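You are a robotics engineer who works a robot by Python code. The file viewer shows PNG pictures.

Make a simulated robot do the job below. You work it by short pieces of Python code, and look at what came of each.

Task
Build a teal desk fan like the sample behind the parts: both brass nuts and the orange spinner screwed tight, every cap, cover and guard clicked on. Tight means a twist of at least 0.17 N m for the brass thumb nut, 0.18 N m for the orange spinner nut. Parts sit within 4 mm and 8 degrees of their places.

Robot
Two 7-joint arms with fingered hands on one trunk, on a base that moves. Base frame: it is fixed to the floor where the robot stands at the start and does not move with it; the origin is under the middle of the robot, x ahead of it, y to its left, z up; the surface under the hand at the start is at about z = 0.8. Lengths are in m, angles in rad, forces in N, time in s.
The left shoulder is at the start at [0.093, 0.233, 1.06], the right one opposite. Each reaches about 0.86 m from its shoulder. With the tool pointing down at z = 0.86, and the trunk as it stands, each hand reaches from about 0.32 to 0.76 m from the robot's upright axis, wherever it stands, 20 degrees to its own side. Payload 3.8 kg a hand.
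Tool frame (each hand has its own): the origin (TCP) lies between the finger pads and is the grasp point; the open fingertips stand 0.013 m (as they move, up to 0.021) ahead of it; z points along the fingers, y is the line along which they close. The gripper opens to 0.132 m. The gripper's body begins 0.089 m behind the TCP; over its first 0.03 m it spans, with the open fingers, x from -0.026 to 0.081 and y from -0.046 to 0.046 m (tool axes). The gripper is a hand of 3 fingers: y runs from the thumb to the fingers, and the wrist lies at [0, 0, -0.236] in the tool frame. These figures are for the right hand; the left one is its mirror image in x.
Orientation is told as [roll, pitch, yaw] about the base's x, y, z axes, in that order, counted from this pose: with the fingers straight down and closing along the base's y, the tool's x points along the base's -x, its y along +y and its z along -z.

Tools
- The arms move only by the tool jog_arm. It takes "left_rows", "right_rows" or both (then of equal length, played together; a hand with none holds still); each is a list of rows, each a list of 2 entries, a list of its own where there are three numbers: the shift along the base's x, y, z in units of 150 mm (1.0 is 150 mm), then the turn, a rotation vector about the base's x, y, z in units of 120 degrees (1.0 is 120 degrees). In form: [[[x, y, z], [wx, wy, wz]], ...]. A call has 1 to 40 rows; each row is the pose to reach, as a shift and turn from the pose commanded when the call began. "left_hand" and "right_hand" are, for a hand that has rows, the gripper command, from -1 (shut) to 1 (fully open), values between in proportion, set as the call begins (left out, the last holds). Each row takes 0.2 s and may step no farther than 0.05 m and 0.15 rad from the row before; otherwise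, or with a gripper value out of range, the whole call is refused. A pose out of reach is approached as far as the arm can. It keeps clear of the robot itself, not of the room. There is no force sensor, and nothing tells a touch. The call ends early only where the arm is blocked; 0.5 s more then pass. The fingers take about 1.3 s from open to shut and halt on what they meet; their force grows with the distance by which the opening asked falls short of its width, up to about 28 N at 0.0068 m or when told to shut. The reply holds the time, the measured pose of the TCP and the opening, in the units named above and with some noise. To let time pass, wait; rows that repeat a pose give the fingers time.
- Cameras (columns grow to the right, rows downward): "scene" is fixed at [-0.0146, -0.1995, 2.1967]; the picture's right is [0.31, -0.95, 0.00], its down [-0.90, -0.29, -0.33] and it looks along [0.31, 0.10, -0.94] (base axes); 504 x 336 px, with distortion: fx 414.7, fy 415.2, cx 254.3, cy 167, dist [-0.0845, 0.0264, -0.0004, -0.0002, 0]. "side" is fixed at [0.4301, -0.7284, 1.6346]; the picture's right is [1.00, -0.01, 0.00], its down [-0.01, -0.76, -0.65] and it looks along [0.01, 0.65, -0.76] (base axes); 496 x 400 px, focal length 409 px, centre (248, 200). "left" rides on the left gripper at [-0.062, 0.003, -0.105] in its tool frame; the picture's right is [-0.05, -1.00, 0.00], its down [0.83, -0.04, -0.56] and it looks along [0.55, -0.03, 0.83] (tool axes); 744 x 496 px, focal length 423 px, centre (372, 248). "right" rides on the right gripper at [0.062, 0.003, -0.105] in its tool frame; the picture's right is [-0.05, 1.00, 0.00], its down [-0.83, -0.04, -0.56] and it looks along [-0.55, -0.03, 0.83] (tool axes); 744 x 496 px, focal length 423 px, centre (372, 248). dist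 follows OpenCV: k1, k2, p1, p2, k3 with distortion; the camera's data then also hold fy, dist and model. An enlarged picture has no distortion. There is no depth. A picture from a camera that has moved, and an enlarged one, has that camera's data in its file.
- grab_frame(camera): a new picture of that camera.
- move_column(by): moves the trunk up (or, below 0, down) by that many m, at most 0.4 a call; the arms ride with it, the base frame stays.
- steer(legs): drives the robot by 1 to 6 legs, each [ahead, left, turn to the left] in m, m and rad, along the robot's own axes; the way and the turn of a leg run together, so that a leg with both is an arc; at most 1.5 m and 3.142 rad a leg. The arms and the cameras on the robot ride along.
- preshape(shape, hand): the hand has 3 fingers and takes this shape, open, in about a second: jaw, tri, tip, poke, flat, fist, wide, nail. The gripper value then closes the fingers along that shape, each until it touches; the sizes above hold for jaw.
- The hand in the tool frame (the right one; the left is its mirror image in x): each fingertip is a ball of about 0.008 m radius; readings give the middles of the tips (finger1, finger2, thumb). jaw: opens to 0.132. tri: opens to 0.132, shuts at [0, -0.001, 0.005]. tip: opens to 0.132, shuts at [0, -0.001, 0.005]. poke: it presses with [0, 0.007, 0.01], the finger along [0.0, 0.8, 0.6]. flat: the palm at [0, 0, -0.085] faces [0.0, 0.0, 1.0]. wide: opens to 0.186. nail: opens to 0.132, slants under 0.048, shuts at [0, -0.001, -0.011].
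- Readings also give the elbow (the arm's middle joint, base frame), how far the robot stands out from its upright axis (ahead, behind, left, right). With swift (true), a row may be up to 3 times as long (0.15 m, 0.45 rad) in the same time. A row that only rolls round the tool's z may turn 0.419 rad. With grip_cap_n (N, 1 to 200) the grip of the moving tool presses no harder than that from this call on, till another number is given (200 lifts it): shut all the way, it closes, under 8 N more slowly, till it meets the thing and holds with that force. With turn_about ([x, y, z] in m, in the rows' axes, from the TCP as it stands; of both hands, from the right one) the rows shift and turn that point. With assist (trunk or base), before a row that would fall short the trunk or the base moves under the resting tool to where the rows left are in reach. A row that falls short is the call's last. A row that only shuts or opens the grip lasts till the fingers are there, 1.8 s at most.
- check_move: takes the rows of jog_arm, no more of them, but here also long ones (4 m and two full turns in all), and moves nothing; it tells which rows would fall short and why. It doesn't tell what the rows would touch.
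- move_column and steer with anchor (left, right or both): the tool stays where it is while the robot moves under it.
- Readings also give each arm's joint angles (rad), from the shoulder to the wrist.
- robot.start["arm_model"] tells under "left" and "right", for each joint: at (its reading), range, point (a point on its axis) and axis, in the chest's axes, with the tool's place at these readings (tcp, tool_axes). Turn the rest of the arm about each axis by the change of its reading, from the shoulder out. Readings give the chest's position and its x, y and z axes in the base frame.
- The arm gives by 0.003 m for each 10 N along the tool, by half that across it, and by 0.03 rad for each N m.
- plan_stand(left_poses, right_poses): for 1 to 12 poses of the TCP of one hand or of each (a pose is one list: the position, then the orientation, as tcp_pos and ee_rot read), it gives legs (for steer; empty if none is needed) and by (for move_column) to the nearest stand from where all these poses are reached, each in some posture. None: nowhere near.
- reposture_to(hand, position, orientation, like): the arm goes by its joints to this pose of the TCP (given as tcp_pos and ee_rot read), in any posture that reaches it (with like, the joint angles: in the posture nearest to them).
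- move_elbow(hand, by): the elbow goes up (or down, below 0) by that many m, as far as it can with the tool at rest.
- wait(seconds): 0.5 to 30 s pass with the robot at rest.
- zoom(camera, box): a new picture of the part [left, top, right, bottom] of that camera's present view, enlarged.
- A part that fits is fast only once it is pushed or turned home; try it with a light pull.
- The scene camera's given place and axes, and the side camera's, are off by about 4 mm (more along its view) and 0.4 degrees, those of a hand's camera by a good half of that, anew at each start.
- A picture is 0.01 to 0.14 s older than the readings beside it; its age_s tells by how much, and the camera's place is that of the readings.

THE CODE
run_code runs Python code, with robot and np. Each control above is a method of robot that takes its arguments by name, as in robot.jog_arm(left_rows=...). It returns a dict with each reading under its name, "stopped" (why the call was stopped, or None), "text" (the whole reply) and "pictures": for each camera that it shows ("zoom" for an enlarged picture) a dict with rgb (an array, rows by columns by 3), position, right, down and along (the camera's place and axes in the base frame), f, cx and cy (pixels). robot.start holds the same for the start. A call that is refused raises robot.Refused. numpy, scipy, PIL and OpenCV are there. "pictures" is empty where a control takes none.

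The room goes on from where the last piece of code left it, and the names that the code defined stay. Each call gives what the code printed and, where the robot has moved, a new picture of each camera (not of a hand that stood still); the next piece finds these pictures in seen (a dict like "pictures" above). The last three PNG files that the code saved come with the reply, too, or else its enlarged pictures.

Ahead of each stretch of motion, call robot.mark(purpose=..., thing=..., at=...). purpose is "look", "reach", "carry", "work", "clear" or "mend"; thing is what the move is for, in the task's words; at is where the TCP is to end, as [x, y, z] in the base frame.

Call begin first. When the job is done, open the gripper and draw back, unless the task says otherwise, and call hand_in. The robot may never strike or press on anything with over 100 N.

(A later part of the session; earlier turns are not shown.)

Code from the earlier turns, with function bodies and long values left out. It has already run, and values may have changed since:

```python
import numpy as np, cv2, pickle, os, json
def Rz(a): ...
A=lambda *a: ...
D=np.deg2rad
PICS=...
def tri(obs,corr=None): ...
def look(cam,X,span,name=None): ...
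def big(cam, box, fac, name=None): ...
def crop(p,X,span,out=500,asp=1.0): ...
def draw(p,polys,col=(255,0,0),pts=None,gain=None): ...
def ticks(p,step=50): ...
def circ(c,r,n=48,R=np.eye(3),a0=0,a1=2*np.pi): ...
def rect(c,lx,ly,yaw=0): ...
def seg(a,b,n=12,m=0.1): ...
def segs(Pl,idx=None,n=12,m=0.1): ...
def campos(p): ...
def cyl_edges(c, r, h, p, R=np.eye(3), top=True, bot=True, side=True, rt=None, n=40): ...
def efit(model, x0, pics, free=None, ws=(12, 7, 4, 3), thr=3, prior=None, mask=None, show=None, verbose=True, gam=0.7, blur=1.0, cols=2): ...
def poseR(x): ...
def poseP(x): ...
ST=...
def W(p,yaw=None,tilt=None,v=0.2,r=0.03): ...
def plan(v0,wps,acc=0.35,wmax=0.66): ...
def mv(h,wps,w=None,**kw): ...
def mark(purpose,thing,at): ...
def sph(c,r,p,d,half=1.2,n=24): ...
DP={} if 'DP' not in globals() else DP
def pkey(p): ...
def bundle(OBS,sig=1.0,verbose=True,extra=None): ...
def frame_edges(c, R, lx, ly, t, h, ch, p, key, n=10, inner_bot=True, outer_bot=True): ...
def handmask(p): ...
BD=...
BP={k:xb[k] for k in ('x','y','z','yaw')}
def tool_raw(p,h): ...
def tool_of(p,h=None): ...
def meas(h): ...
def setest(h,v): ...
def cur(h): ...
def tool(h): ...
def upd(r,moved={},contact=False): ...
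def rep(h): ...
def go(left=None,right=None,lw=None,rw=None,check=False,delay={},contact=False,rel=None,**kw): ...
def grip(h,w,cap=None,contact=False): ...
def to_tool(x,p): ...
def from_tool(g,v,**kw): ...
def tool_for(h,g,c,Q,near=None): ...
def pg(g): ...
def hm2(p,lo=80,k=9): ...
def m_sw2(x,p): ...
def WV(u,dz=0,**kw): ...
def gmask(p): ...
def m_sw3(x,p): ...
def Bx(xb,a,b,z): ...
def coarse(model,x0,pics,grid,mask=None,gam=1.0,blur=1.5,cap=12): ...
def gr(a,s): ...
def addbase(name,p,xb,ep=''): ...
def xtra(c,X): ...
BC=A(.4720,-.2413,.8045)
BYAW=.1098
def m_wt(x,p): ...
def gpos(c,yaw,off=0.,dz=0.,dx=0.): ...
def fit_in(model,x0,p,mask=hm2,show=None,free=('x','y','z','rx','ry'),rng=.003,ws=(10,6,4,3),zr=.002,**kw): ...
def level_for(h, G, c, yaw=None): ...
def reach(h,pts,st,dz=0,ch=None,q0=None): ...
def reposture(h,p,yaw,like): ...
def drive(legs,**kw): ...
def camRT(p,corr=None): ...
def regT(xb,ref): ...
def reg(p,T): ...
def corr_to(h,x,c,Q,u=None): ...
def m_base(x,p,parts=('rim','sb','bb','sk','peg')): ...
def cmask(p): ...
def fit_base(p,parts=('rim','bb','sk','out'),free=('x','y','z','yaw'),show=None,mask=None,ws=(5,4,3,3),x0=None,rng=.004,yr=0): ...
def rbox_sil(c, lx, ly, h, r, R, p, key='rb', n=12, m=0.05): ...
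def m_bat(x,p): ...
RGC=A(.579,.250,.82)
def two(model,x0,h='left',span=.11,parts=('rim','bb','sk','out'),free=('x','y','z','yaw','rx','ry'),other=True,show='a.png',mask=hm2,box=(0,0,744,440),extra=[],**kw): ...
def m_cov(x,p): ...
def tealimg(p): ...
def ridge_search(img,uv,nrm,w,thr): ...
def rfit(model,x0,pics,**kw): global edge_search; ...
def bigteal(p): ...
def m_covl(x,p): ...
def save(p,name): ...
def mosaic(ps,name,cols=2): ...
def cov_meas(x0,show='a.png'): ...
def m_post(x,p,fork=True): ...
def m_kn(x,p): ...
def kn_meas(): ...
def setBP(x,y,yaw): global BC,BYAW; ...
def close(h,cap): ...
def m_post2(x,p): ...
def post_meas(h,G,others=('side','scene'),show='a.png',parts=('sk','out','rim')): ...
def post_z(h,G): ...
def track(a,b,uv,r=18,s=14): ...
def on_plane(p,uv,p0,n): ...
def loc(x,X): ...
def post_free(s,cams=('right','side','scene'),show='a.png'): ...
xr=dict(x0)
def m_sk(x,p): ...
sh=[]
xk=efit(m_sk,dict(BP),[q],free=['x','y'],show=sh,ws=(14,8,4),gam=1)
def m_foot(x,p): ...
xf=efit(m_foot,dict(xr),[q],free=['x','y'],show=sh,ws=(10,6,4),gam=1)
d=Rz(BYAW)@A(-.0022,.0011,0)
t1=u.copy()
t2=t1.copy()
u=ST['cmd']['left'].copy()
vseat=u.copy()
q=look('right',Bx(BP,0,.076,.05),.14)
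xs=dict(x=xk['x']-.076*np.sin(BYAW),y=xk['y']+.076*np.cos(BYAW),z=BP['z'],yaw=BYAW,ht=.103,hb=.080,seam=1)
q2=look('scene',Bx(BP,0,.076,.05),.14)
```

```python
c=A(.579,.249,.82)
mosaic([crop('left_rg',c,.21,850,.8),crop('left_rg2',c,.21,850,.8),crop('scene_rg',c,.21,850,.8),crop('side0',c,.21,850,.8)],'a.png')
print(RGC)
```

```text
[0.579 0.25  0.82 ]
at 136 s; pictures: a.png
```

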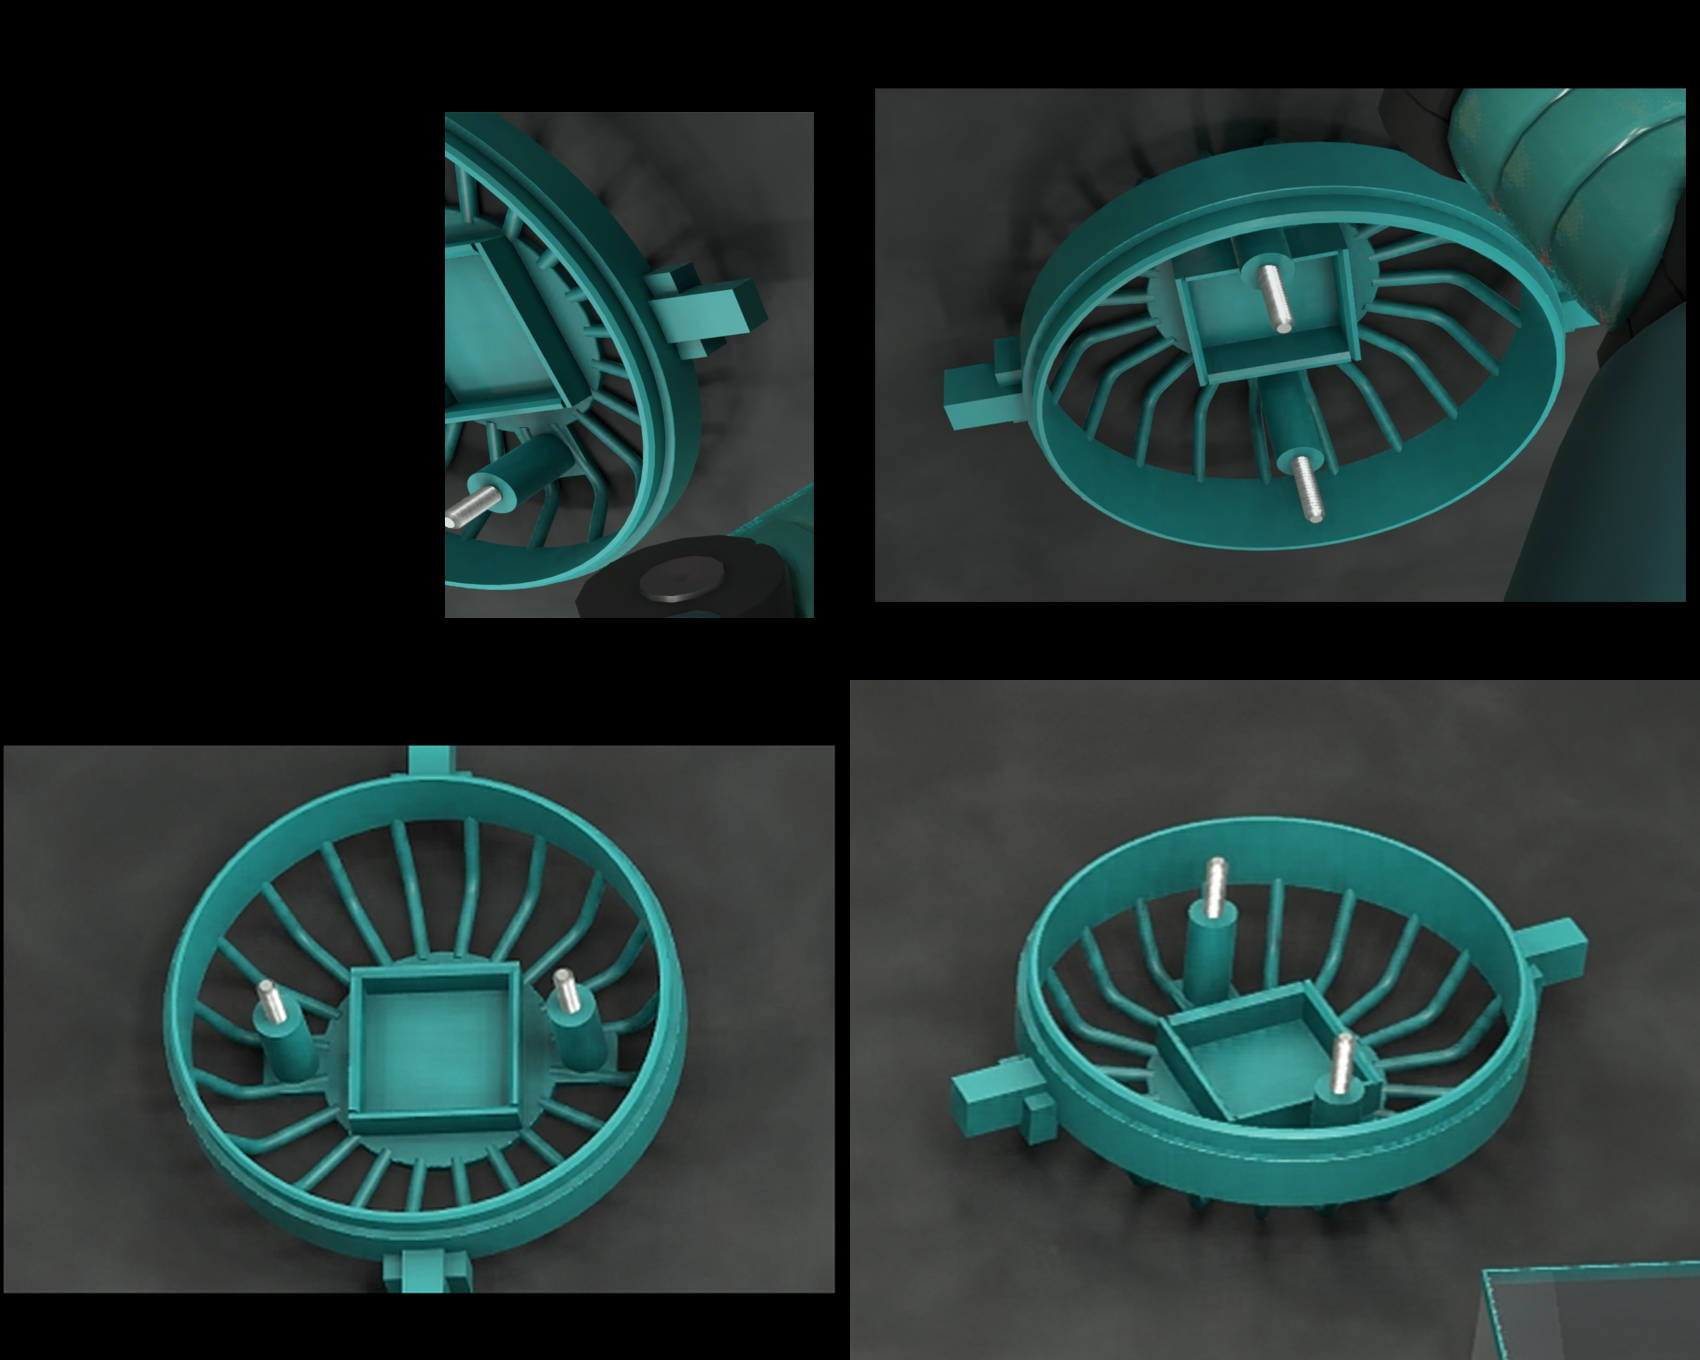

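```python
u=ST['cmd']['left'].copy(); u[2]+=.0052; u[4:]=cur('left')[4:]*0+u[4:]
RG0=A(.579,.249,.826)
mark('clear','second post',u[:3]+A(0,0,.06))
path=np.vstack([u,u,plan(u,[W(u[:3]+A(0,0,.075),u[3],u[4:],v=.15,r=.02),W(A(.50,.05,.955),D(14),(0,0),v=.28,r=.08),W(RG0+A(0,0,.10),D(20.5),(0,0),v=.25,r=.04),W(RG0+A(0,0,.065),D(20.5),(0,0),v=.12)])])
mv('left',path,check=True)
mark('reach','rear guard',RG0)
mv('left',path,.132); ST['con']['left']=False
PICS['left_rg3']=big('left',[0,0,744,400],1.6); PICS['scene_rg3']=look('scene',RG0,.26); PICS['side_rg3']=look('side',RG0,.24)
mosaic([PICS['left_rg3'],PICS['scene_rg3'],PICS['side_rg3']],'a.png')
```

```text
17 rows: every row is in reach
left fingertips at the last pose, as now bent (base frame): [[0.586, 0.262, 0.885], [0.563, 0.255, 0.886], [0.582, 0.237, 0.887]]
Traceback (most recent call last):
  File "code104", line 7, in <module>
    mv('left',path,.132); ST['con']['left']=False
    ~~^^^^^^^^^^^^^^^^^^
Refused: row 8 steps farther than a row can; nothing moved
at 136 s; pictures: scene, side
```

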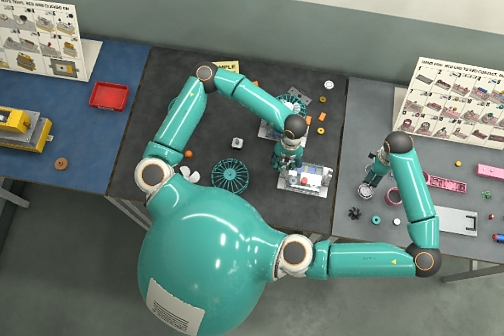

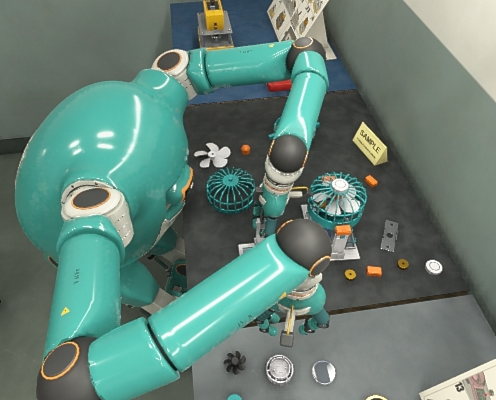

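```python
mark('clear','second post',u[:3]+A(0,0,.045))
mv('left',np.vstack([u,u,plan(u,[WV(u,.045,v=.15)])]),.132); ST['con']['left']=False
mark('reach','rear guard',RG0)
mv('left',[W(u[:3]+A(0,.004,.08),u[3],u[4:],v=.2,r=.02),W(A(.50,.05,.955),D(14),(0,0),v=.24,r=.08),W(RG0+A(0,0,.10),D(20.5),(0,0),v=.24,r=.04),W(RG0+A(0,0,.065),D(20.5),(0,0),v=.12)])
PICS['left_rg3']=big('left',[0,0,744,400],1.6); PICS['scene_rg3']=look('scene',RG0,.26); PICS['side_rg3']=look('side',RG0,.24)
mosaic([PICS['left_rg3'],PICS['scene_rg3'],PICS['side_rg3']],'a.png')
```

```text
t 137.3 left p [ 0.4647 -0.1629  0.9209] yaw 6.45 tilt [ 0.7  10.77] | meas-cmd mm [-1.2  0.  -0.9] deg [ 0.06 -0.01  0.  ] | w 0.1294 tips [[-0.0116, 0.0726, 0.0064], [0.0122, 0.0708, 0.005], [0.0001, -0.0749, 0.0043]] q [2.354, 0.644, -1.379, 1.782, -1.072, 1.487, 0.377]
t 140.6 left p [0.5787 0.2501 0.8915] yaw 20.34 tilt [0.13 0.03] | meas-cmd mm [-0.5  1.9  0.8] deg [-0.27  0.22  0.05] | w 0.132 tips [[-0.0121, 0.074, 0.005], [0.0122, 0.0744, 0.0056], [-0.0002, -0.0756, 0.0045]] q [2.039, 1.932, -1.401, 2.194, -1.29, 1.515, -0.298]
at 141 s; pictures: scene, left, side, a.png
```

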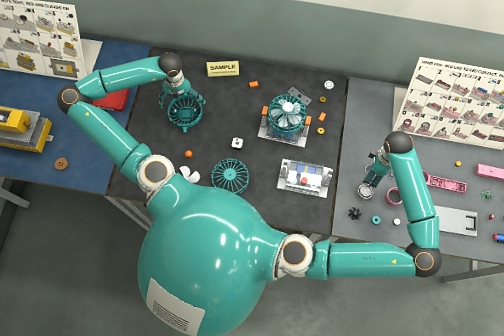

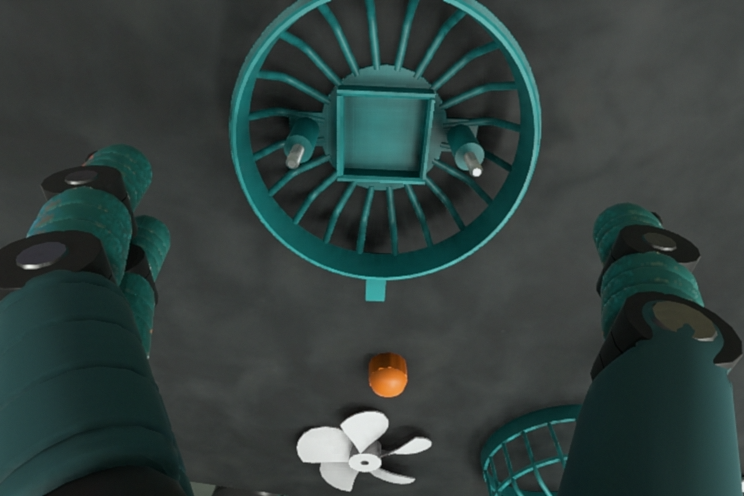

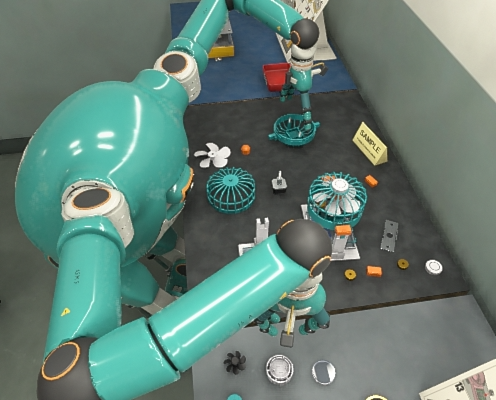

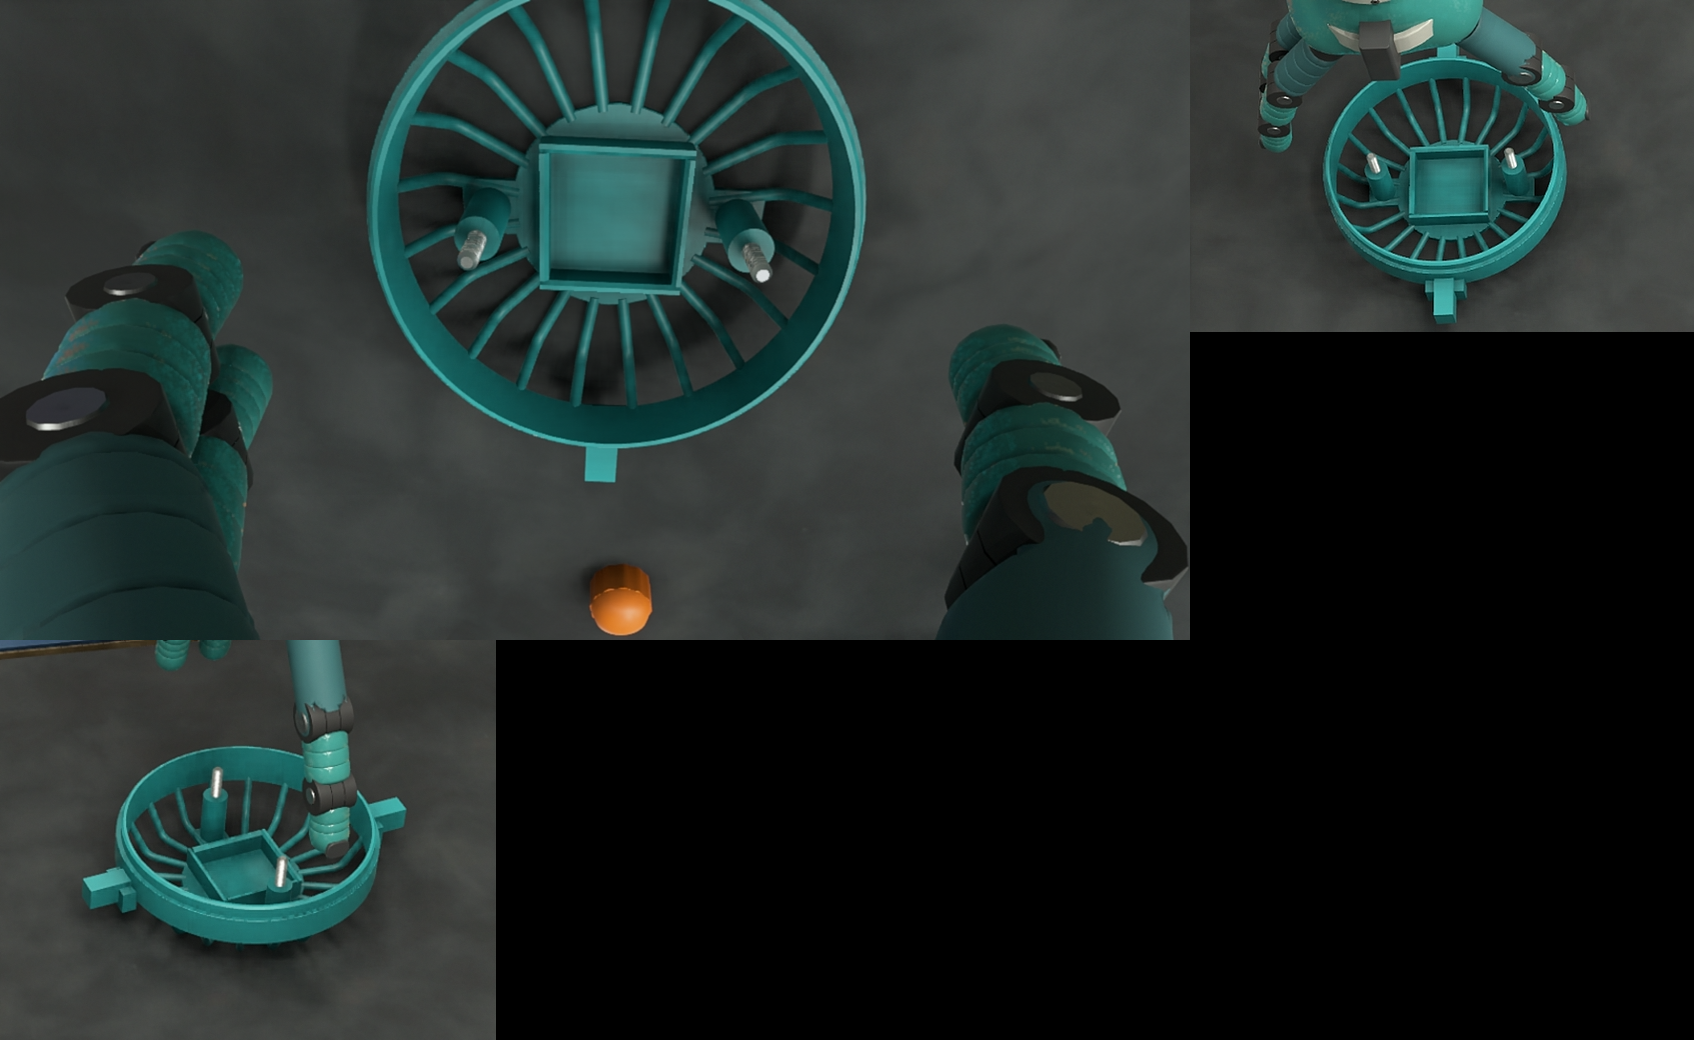

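```python
PICS['left_bl']=look('left',A(.335,.155,.81),.16); PICS['left_sp']=look('left',A(.428,.176,.81),.08); PICS['left_fg']=look('left',A(.3884,.0055,.83),.2)
RD=dict(hz=.033,ri=.059,ro=.0615,rm=.064,zb=.012,zs=.028,tl=.084,tw=.010,tz=.022,po=.041,pz=.009,bd=.036,br=.006,bz=.0255,sz=.041,sr=.0022)
def m_rg(x,p,parts=('ring','wall','tr','pk','boss')):
    R=poseR(x); c=poseP(x); g=lambda k: x.get(k,RD[k]); L=lambda a,b,z: c+R@A(a,b,z); o=[]; cp=R.T@(campos(p)-c); a=np.arctan2(cp[1],cp[0]); d=np.hypot(cp[0],cp[1])
    a,d=p.setdefault('_vis',{}).setdefault('rg_ad',(a,d)); b=np.arccos(min(.064/d,1))
    if 'ring' in parts:
        o+=[circ(L(0,0,g('hz')),g('ri'),90,R), circ(L(0,0,g('hz')),g('ro'),40,R,a+np.pi-1.1,a+np.pi+1.1)]
    if 'wall' in parts:
        o+=[circ(L(0,0,g('zb')),g('ri'),30,R,a+np.pi-1.0,a+np.pi+1.0)]
        if b>.3: o+=[circ(L(0,0,g('zb')),g('rm'),30,R,a-b*.8,a+b*.8),circ(L(0,0,g('zs')),g('rm'),30,R,a-b*.8,a+b*.8)]
    if 'tr' in parts:
        for s in (-1,1):
            o+=[seg(L(s*.073,e*g('tw')/2,g('tz')),L(s*g('tl'),e*g('tw')/2,g('tz')),10,.05) for e in (-1,1)]+[seg(L(s*g('tl'),-.005,g('tz')),L(s*g('tl'),.005,g('tz')),10)]
    if 'pk' in parts and d<.12 or 'pk!' in parts: o+=segs(c+rect(A(0,0,g('pz')),g('po'),g('po'))@R.T,n=14,m=.15)
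    if 'boss' in parts:
        for s in (-1,1): o+=[circ(L(0,s*g('bd'),g('bz')),g('br'),16,R)]+cyl_edges(L(0,s*g('bd'),g('sz')-.001),g('sr'),.012,p,R,top=False,bot=False)
    return o
ps=[crop('left_rg3',RG0,.2,800,.8),PICS['left_rg2'],PICS['scene_rg'],PICS['side_rg3'],PICS['scene_rg3']]
xg=dict(x=.579,y=.249,z=.8003,yaw=D(20.5))
mosaic([draw(q,m_rg(xg,q)) for q in ps],'a.png',3)
```

```text
scaled a.png 0.719
at 141 s; pictures: a.png
```

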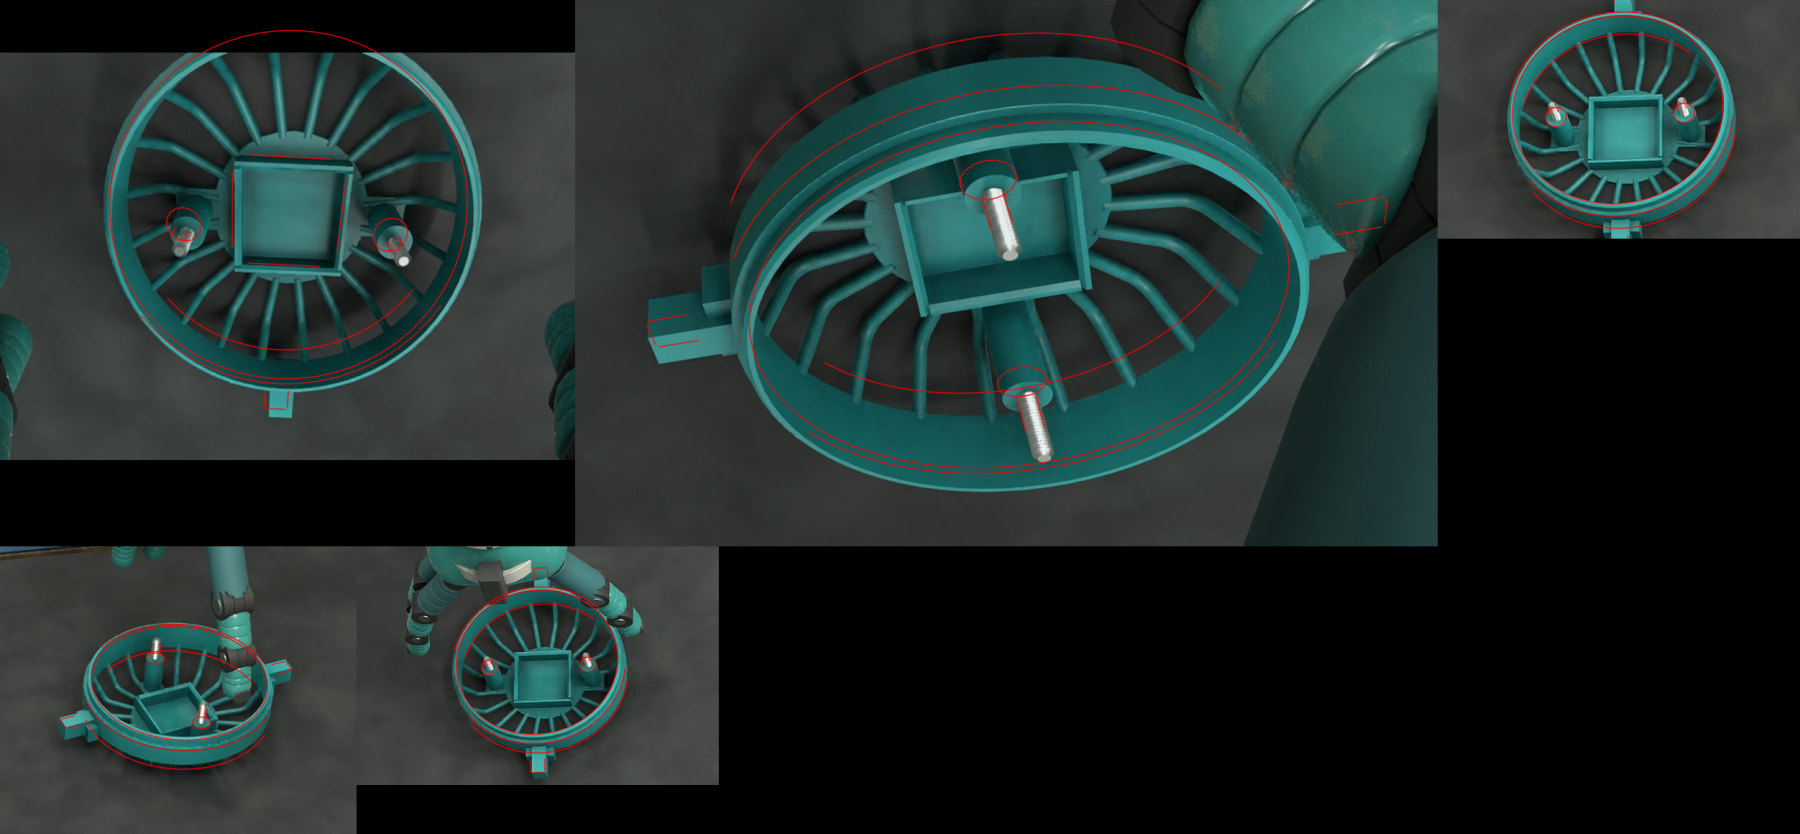

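```python
PICS['rgA']=crop('left_rg3',RG0+A(-.008,-.003,0),.16,860,.85); PICS['rgB']=crop('left_rg2',RG0+A(-.008,0,0),.18,860,.7)
PICS['rgC']=crop('side_rg3',RG0,.18,860,.7); PICS['rgD']=crop('scene_rg',RG0,.17,860,.85)
save(ticks(PICS['rgA']),'a.png'); save(ticks(PICS['rgB']),'b.png'); mosaic([ticks(PICS['rgC']),ticks(PICS['rgD'])],'c.png')
```

```text
at 141 s; pictures: a.png, b.png, c.png
```

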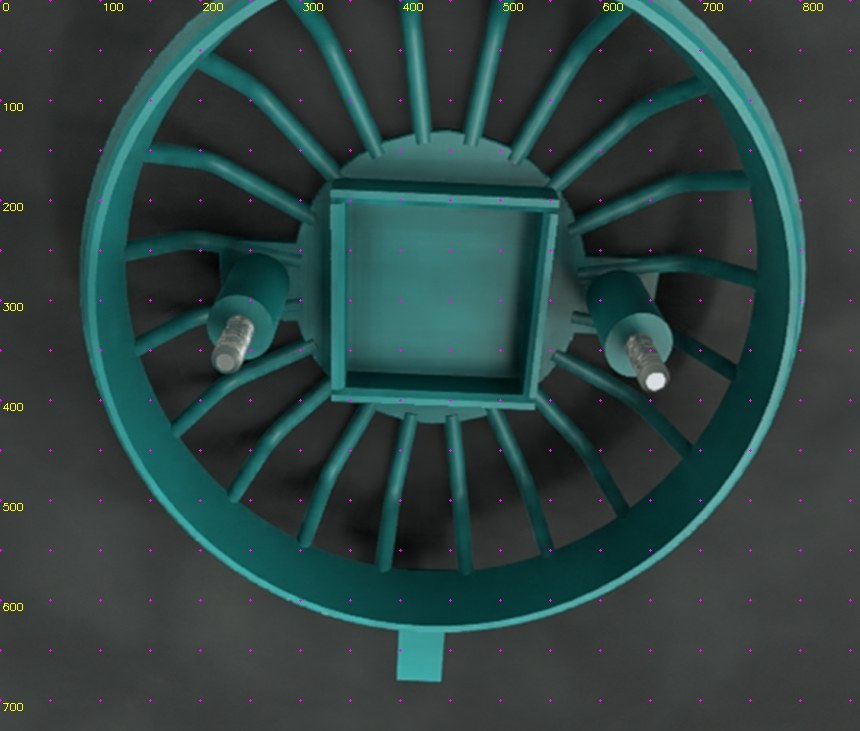

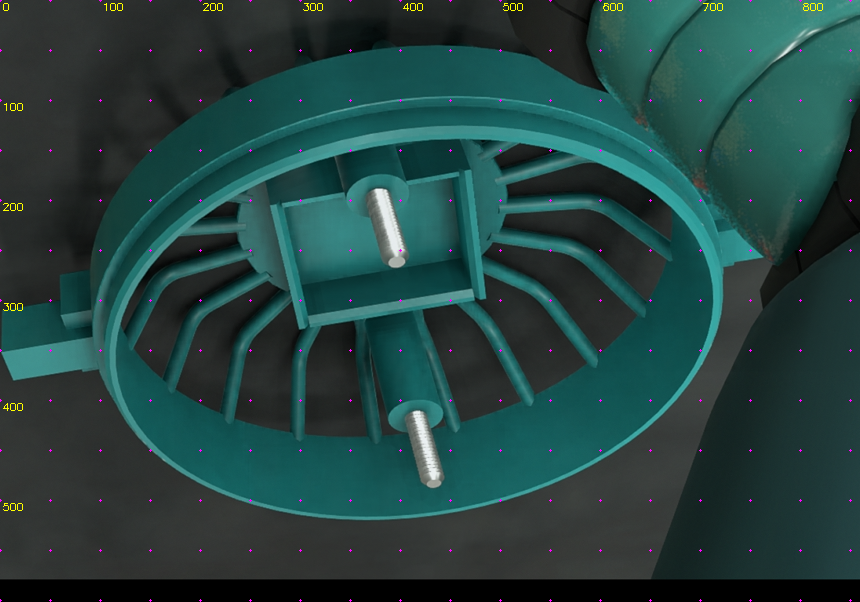

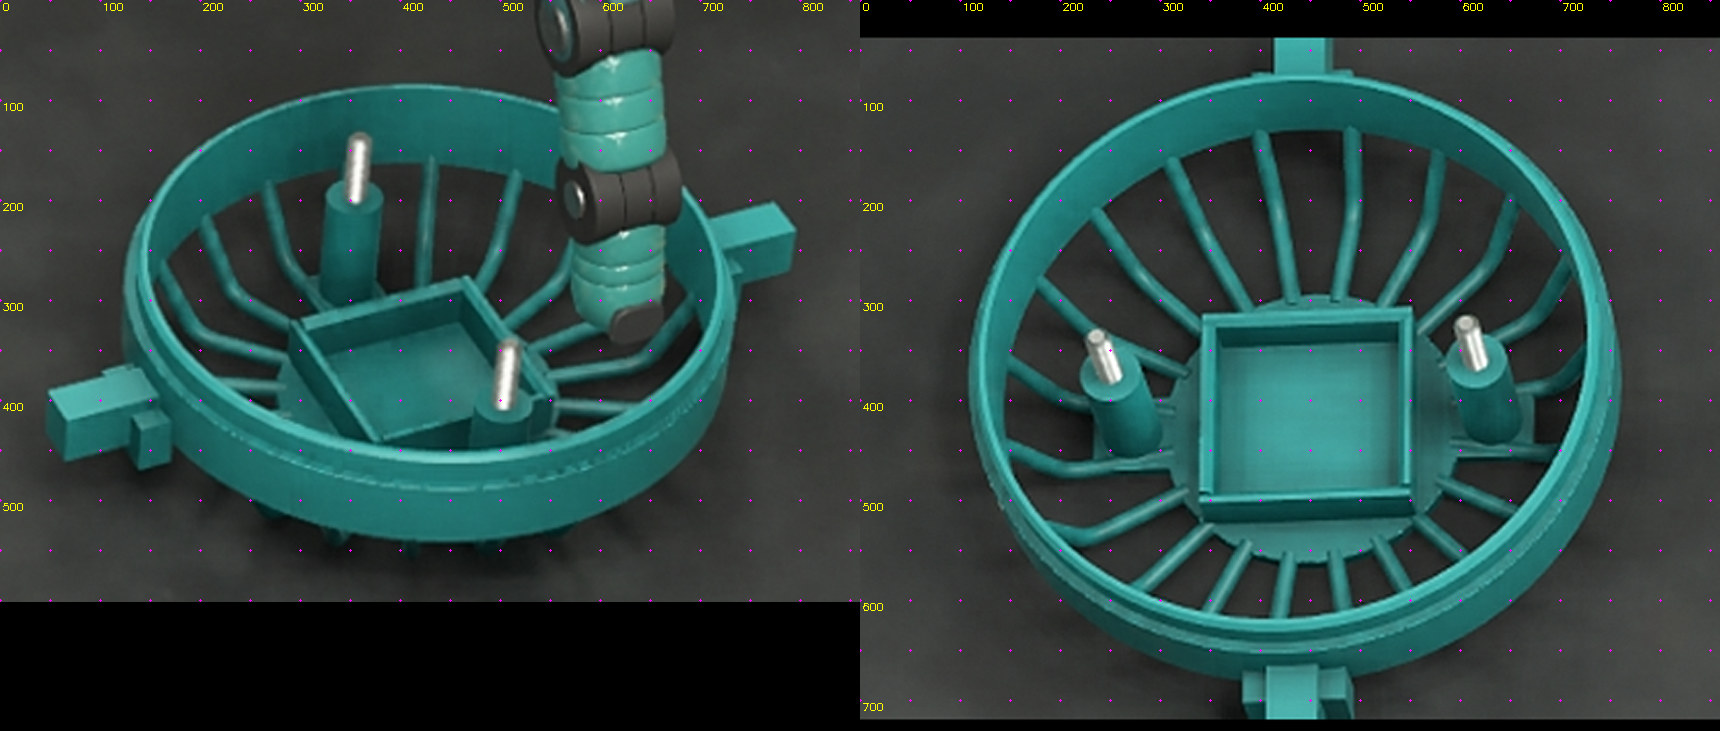

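```python
O=dict(sp=dict(rgA=(227,361),rgB=(433,482),rgC=(360,138),rgD=(237,336)),sm=dict(rgA=(655,381),rgB=(397,261),rgC=(510,344),rgD=(607,323)),
 bp=dict(rgA=(238,323),rgB=(416,414),rgC=(354,198),rgD=(249,378)),bm=dict(rgA=(639,345),rgB=(377,194),rgC=(503,405),rgD=(616,366)),
 tp=dict(rgA=(397,680),rgB=(14,380),rgC=(49,391)),tm=dict(rgA=(441,682),rgB=(1,349),rgC=(65,420)),
 p1=dict(rgA=(331,190),rgB=(485,298),rgC=(466,277),rgD=(343,314)),p2=dict(rgA=(558,199),rgB=(470,171),rgD=(552,308)),p3=dict(rgA=(332,400),rgB=(300,329),rgC=(290,319),rgD=(340,497)),p4=dict(rgA=(535,408),rgB=(272,205),rgD=(552,491)))
for k,o in O.items():
    print(k,*tri([(PICS[n],uv) for n,uv in o.items()]),'|AB',*tri([(PICS[n],uv) for n,uv in o.items() if n in('rgA','rgB')]),'|noB',*tri([(PICS[n],uv) for n,uv in o.items() if n!='rgB']))
print(PICS['rgB']['position'],pkey(PICS['rgB']) in DP)
```

```text
sp [0.5656 0.2809 0.8449] [0.44 1.72 1.04 0.61] |AB [0.5668 0.2805 0.847 ] [0.32 0.32] |noB [0.5653 0.2807 0.8441] [0.24 0.26 0.37]
sm [0.5909 0.2139 0.8449] [0.25 1.64 0.95 0.67] |AB [0.5915 0.2145 0.8464] [0.36 0.36] |noB [0.5906 0.2135 0.8442] [0.19 0.19 0.09]
bp [0.5653 0.2815 0.8282] [0.36 1.64 0.76 1.01] |AB [0.5664 0.2812 0.8304] [0.02 0.02] |noB [0.5651 0.2814 0.8272] [0.14 0.39 0.39]
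bm [0.5907 0.2139 0.8285] [0.49 1.85 0.73 1.26] |AB [0.5916 0.2142 0.8305] [0.42 0.42] |noB [0.5904 0.2134 0.8278] [0.28 0.5  0.66]
tp [0.5644 0.2323 0.8532] [35.16 95.1  72.28] |AB [0.6198 0.2377 0.8991] [52.07 52.07] |noB [0.4979 0.2217 0.8259] [0.19 0.19]
tm [0.567  0.2244 0.8525] [35.78 95.61 72.04] |AB [0.6209 0.2321 0.8972] [53.23 53.23] |noB [0.5011 0.2123 0.8259] [0.13 0.13]
p1 [0.5803 0.2646 0.8217] [14.77 26.39  8.17  7.54] |AB [0.5696 0.2678 0.8088] [19.48 19.48] |noB [0.5899 0.2739 0.8123] [0.25 0.31 0.36]
p2 [0.5917 0.2276 0.8211] [16.84 24.08  8.9 ] |AB [0.5854 0.2278 0.8104] [19.68 19.68] |noB [0.6047 0.2352 0.812 ] [0.05 0.05]
p3 [0.5623 0.2659 0.8108] [12.85 30.18 10.73  9.77] |AB [0.5798 0.2615 0.8328] [17.69 17.69] |noB [0.5514 0.2592 0.8134] [0.12 0.34 0.41]
p4 [0.581  0.2267 0.814 ] [14.29 26.15 14.72] |AB [0.5917 0.2271 0.8294] [18.07 18.07] |noB [0.5663 0.2202 0.8132] [0.02 0.02]
[0.676  0.0318 1.0074] True
at 141 s; pictures: none, as the robot has not moved
```

```python
RD.update(hz=.036,zb=.016,zs=.031,tz=.0255,pz=.0125,bz=.0272,sz=.044)
xg=dict(x=.5779,y=.2473,z=.8003,yaw=D(20.8),**{k:RD[k] for k in ('hz','ri','ro','rm','zb','zs','tl','tw','tz','po','pz','bz','br','sr')})
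ps=[PICS['rgA'],PICS['rgC'],PICS['rgD']]
xg=efit(m_rg,xg,ps,free=[k for k in xg if k!='z'],ws=(9,6,4,3),show='a.png',prior={k:.002 for k in RD})
```

```text
{'x': 0.57788, 'y': 0.24708, 'z': 0.8003, 'yaw': 0.36528, 'hz': 0.03729, 'ri': 0.0588, 'ro': 0.06053, 'rm': 0.06325, 'zb': 0.01706, 'zs': 0.03067, 'tl': 0.08414, 'tw': 0.01022, 'tz': 0.02535, 'po': 0.04176, 'pz': 0.01276, 'bz': 0.02836, 'br': 0.00607, 'sr': 0.00231} med res 0.84 px, inl 0.75 n 908 sd [0.02 0.02 0.59 0.05 0.03 0.05 0.09 0.09 0.15 0.1  0.09 0.08 0.07 0.14 0.1  0.05 0.05]
at 141 s; pictures: a.png
```

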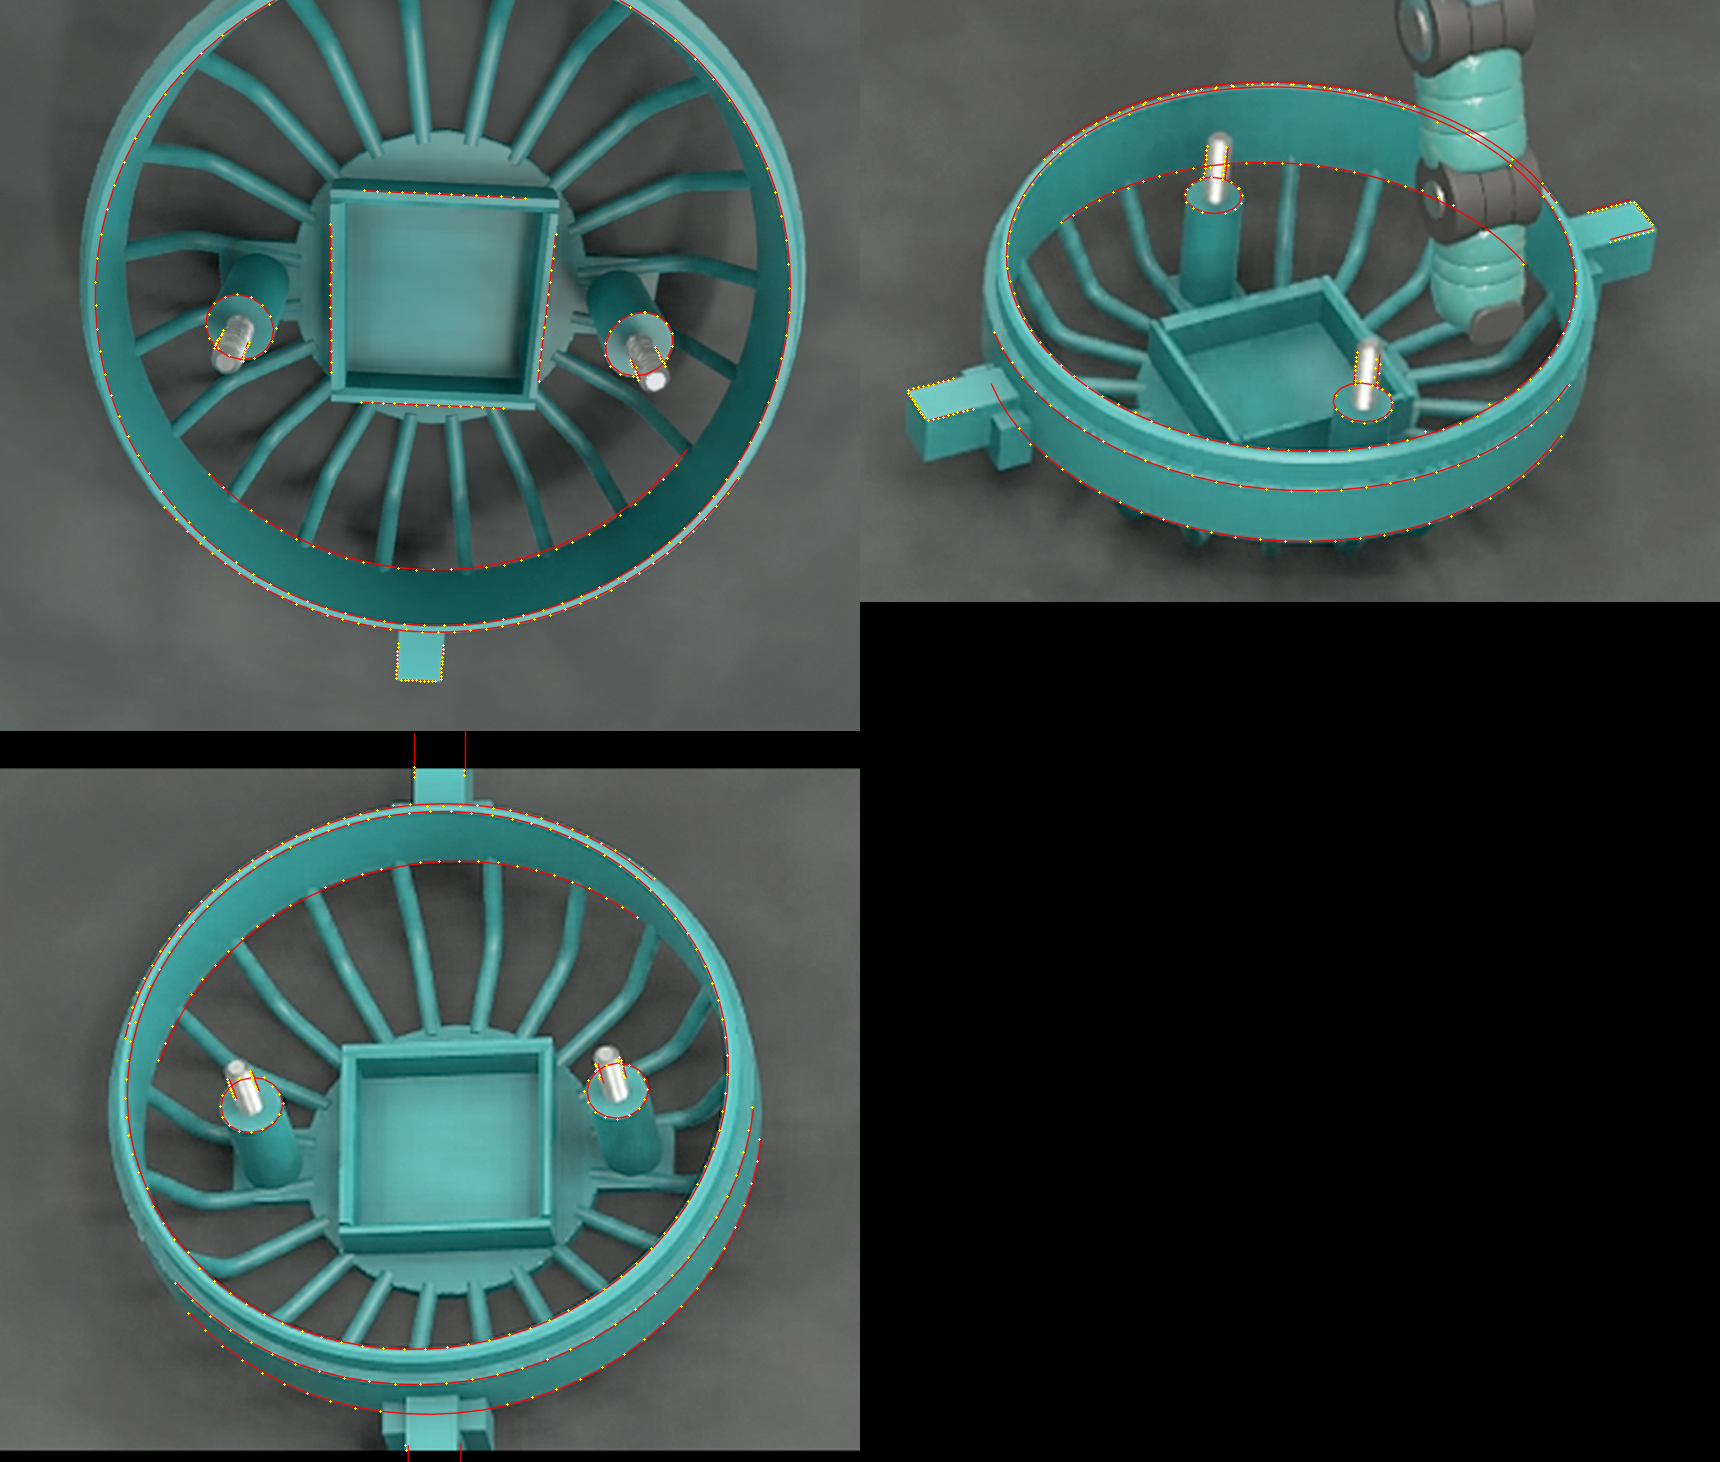

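```python
RD.update({k:float(xg[k]) for k in RD if k in xg}); xg={k:xg[k] for k in ('x','y','z','yaw')}
gp=gpos(poseP(xg),xg['yaw'],off=-.0003,dz=.029)
mark('reach','rear guard',gp)
mv('left',[W(gp+A(0,0,.028),xg['yaw'],(0,0),v=.1,r=.01),W(gp,xg['yaw'],(0,0),v=.05)])
close('left',20)
p=big('left',[0,0,744,440],1.5); sh=[]
x1=efit(lambda x,p:m_rg(x,p,('ring','wall','tr','pk','boss')),dict(xg,rx=0,ry=0),[p],ws=(14,8,5,3),show=sh,prior=dict(z=.001,rx=.02,ry=.02))
G=to_tool(x1,p); pg(G); mosaic(sh,'a.png')
```

```text
t 142.2 left p [0.5777 0.2469 0.8289] yaw 21.00 tilt [-0.07 -0.04] | meas-cmd mm [-0.3 -1.3 -1.1] deg [ 0.21 -0.19 -0.1 ] | w 0.132 tips [[-0.0121, 0.074, 0.005], [0.0122, 0.0744, 0.0056], [-0.0002, -0.0756, 0.0045]] q [1.902, 1.902, -1.47, 2.238, -1.414, 1.332, -0.244]
t 143.3 left p [0.5777 0.2469 0.8289] yaw 21.00 tilt [-0.07 -0.04] | meas-cmd mm [-0.3 -0.8 -0.6] deg [ 0.12 -0.19 -0.1 ] | w 0.1228 tips [[-0.0119, 0.0695, 0.0068], [0.0116, 0.0683, 0.0061], [0.0004, -0.0694, 0.0056]] q [1.902, 1.902, -1.47, 2.238, -1.412, 1.33, -0.246]
{'x': 0.5783, 'y': 0.24799, 'z': 0.8012, 'yaw': 0.3615, 'rx': 0.00192, 'ry': 0.00166} med res 0.37 px, inl 0.90 n 297 sd [0.04 0.03 0.06 0.86 1.5  1.24]
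in hand mm [-0.97  0.84 27.71] axis tilt deg [-0.06 -0.21] x-axis [-1.     -0.0051  0.0011]
at 143 s; pictures: scene, left, side, a.png
```

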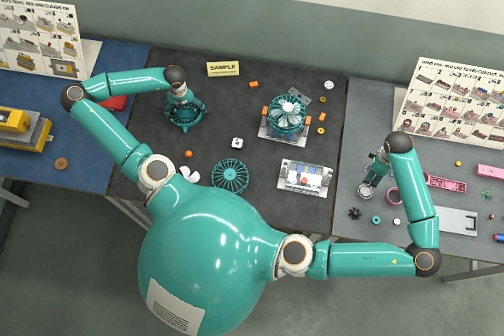

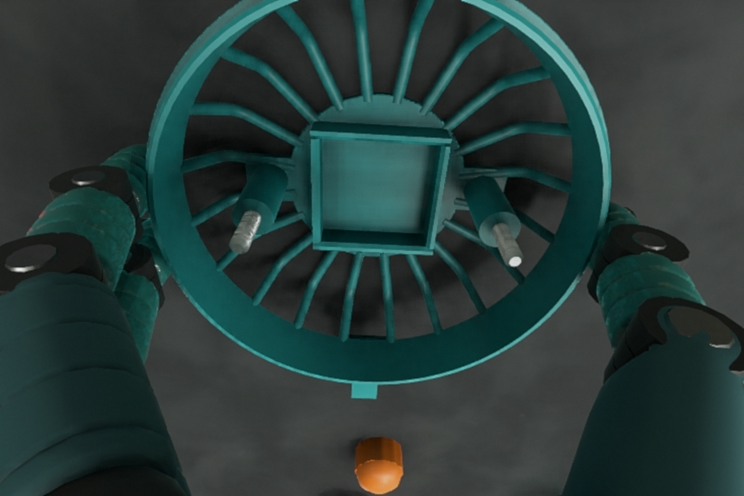

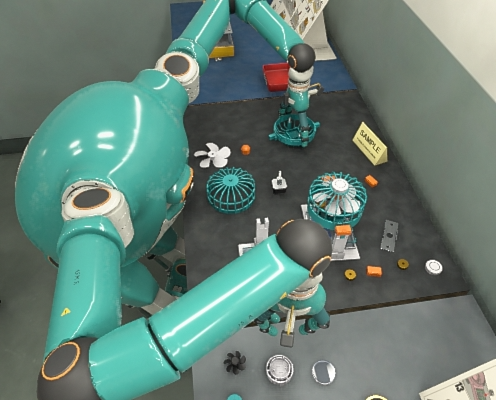

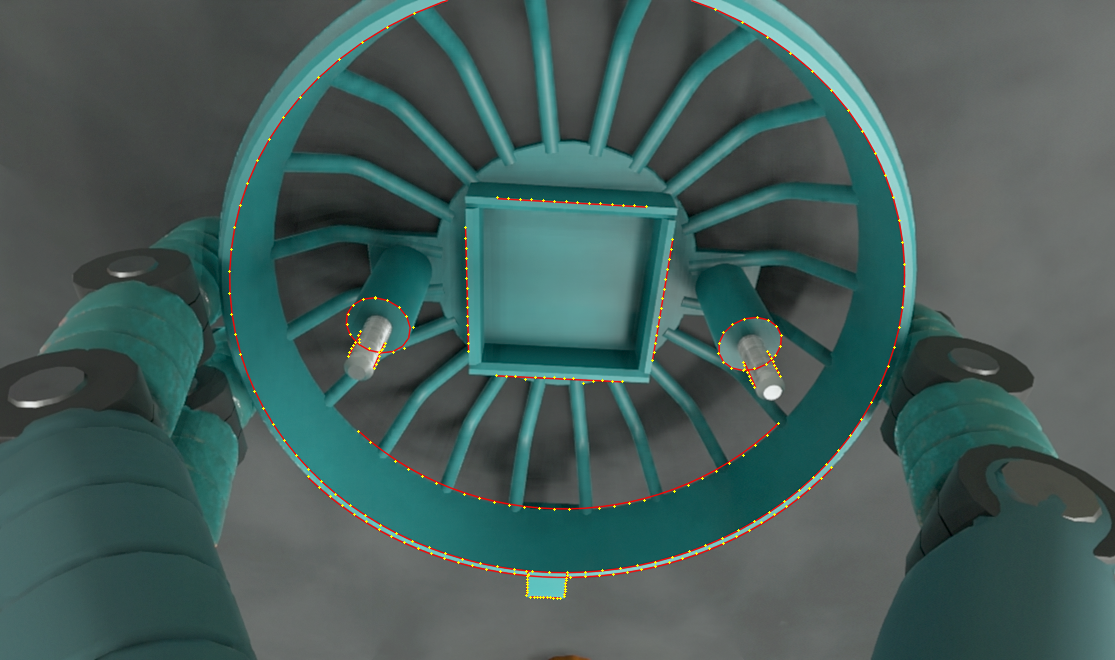

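```python
setBP(.4730,-.2407,.1102)
u=cur('left'); seat=A(BC[0],BC[1],.870)
vs=tool_for('left',G,seat,Rz(BYAW+np.pi/2),near=1.6); print(vs,np.degrees(vs[3:]))
hov=vs.copy(); hov[2]+=.031
wps=[W(u[:3]+A(0,0,.07),u[3],u[4:],v=.12,r=.04),W(A(.47,.06,.955),D(65),(0,0),v=.22,r=.08),W(A(.452,-.14,.96),D(92),(0,0),v=.22,r=.04),WV(hov,.03,v=.15,r=.015),WV(hov,v=.06)]
mv('left',wps,check=True)
mark('carry','rear guard',vs)
mv('left',wps)
pl=big('left',[0,0,744,470],1.5); pr=big('right',[250,150,620,496],2); pc=look('scene',BC+A(0,0,.07),.26)
xh=from_tool(G,cur('left'))
def m_posts(xb,p): 
    o=[]
    for s in (-1,1):
        c=Bx(xb,0,s*.076,0); R=Rz(xb['yaw'])
        for e in (-1,1): o.append(c+rect(A(e*.00925,0,.103),.0075,.012)@R.T)
        o.append(c+rect(A(0,0,.080),.026,.012)@R.T)
    return o
mosaic([draw(draw(q,m_rg(xh,q)),m_posts(BP,q),(255,255,0)) for q in (pl,pr,pc)],'a.png')
```

```text
[ 0.4739 -0.2416  0.8977  1.6861  0.0015 -0.0036] [96.6046  0.0844 -0.2039]
20 rows: every row is in reach
left fingertips at the last pose, as now bent (base frame): [[0.404, -0.238, 0.922], [0.407, -0.262, 0.922], [0.542, -0.234, 0.924]]
t 147.7 left p [ 0.4736 -0.242   0.9284] yaw 96.69 tilt [ 0.23 -0.13] | meas-cmd mm [-0.4 -0.6 -0.5] deg [0.14 0.24 0.12] | w 0.1226 tips [[-0.0119, 0.0695, 0.0068], [0.0116, 0.0683, 0.0061], [0.0004, -0.0694, 0.0056]] q [2.541, 0.412, -1.504, 1.541, -1.115, 1.436, 1.943]
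scaled a.png 0.968
at 148 s; pictures: scene, left, side, a.png
```

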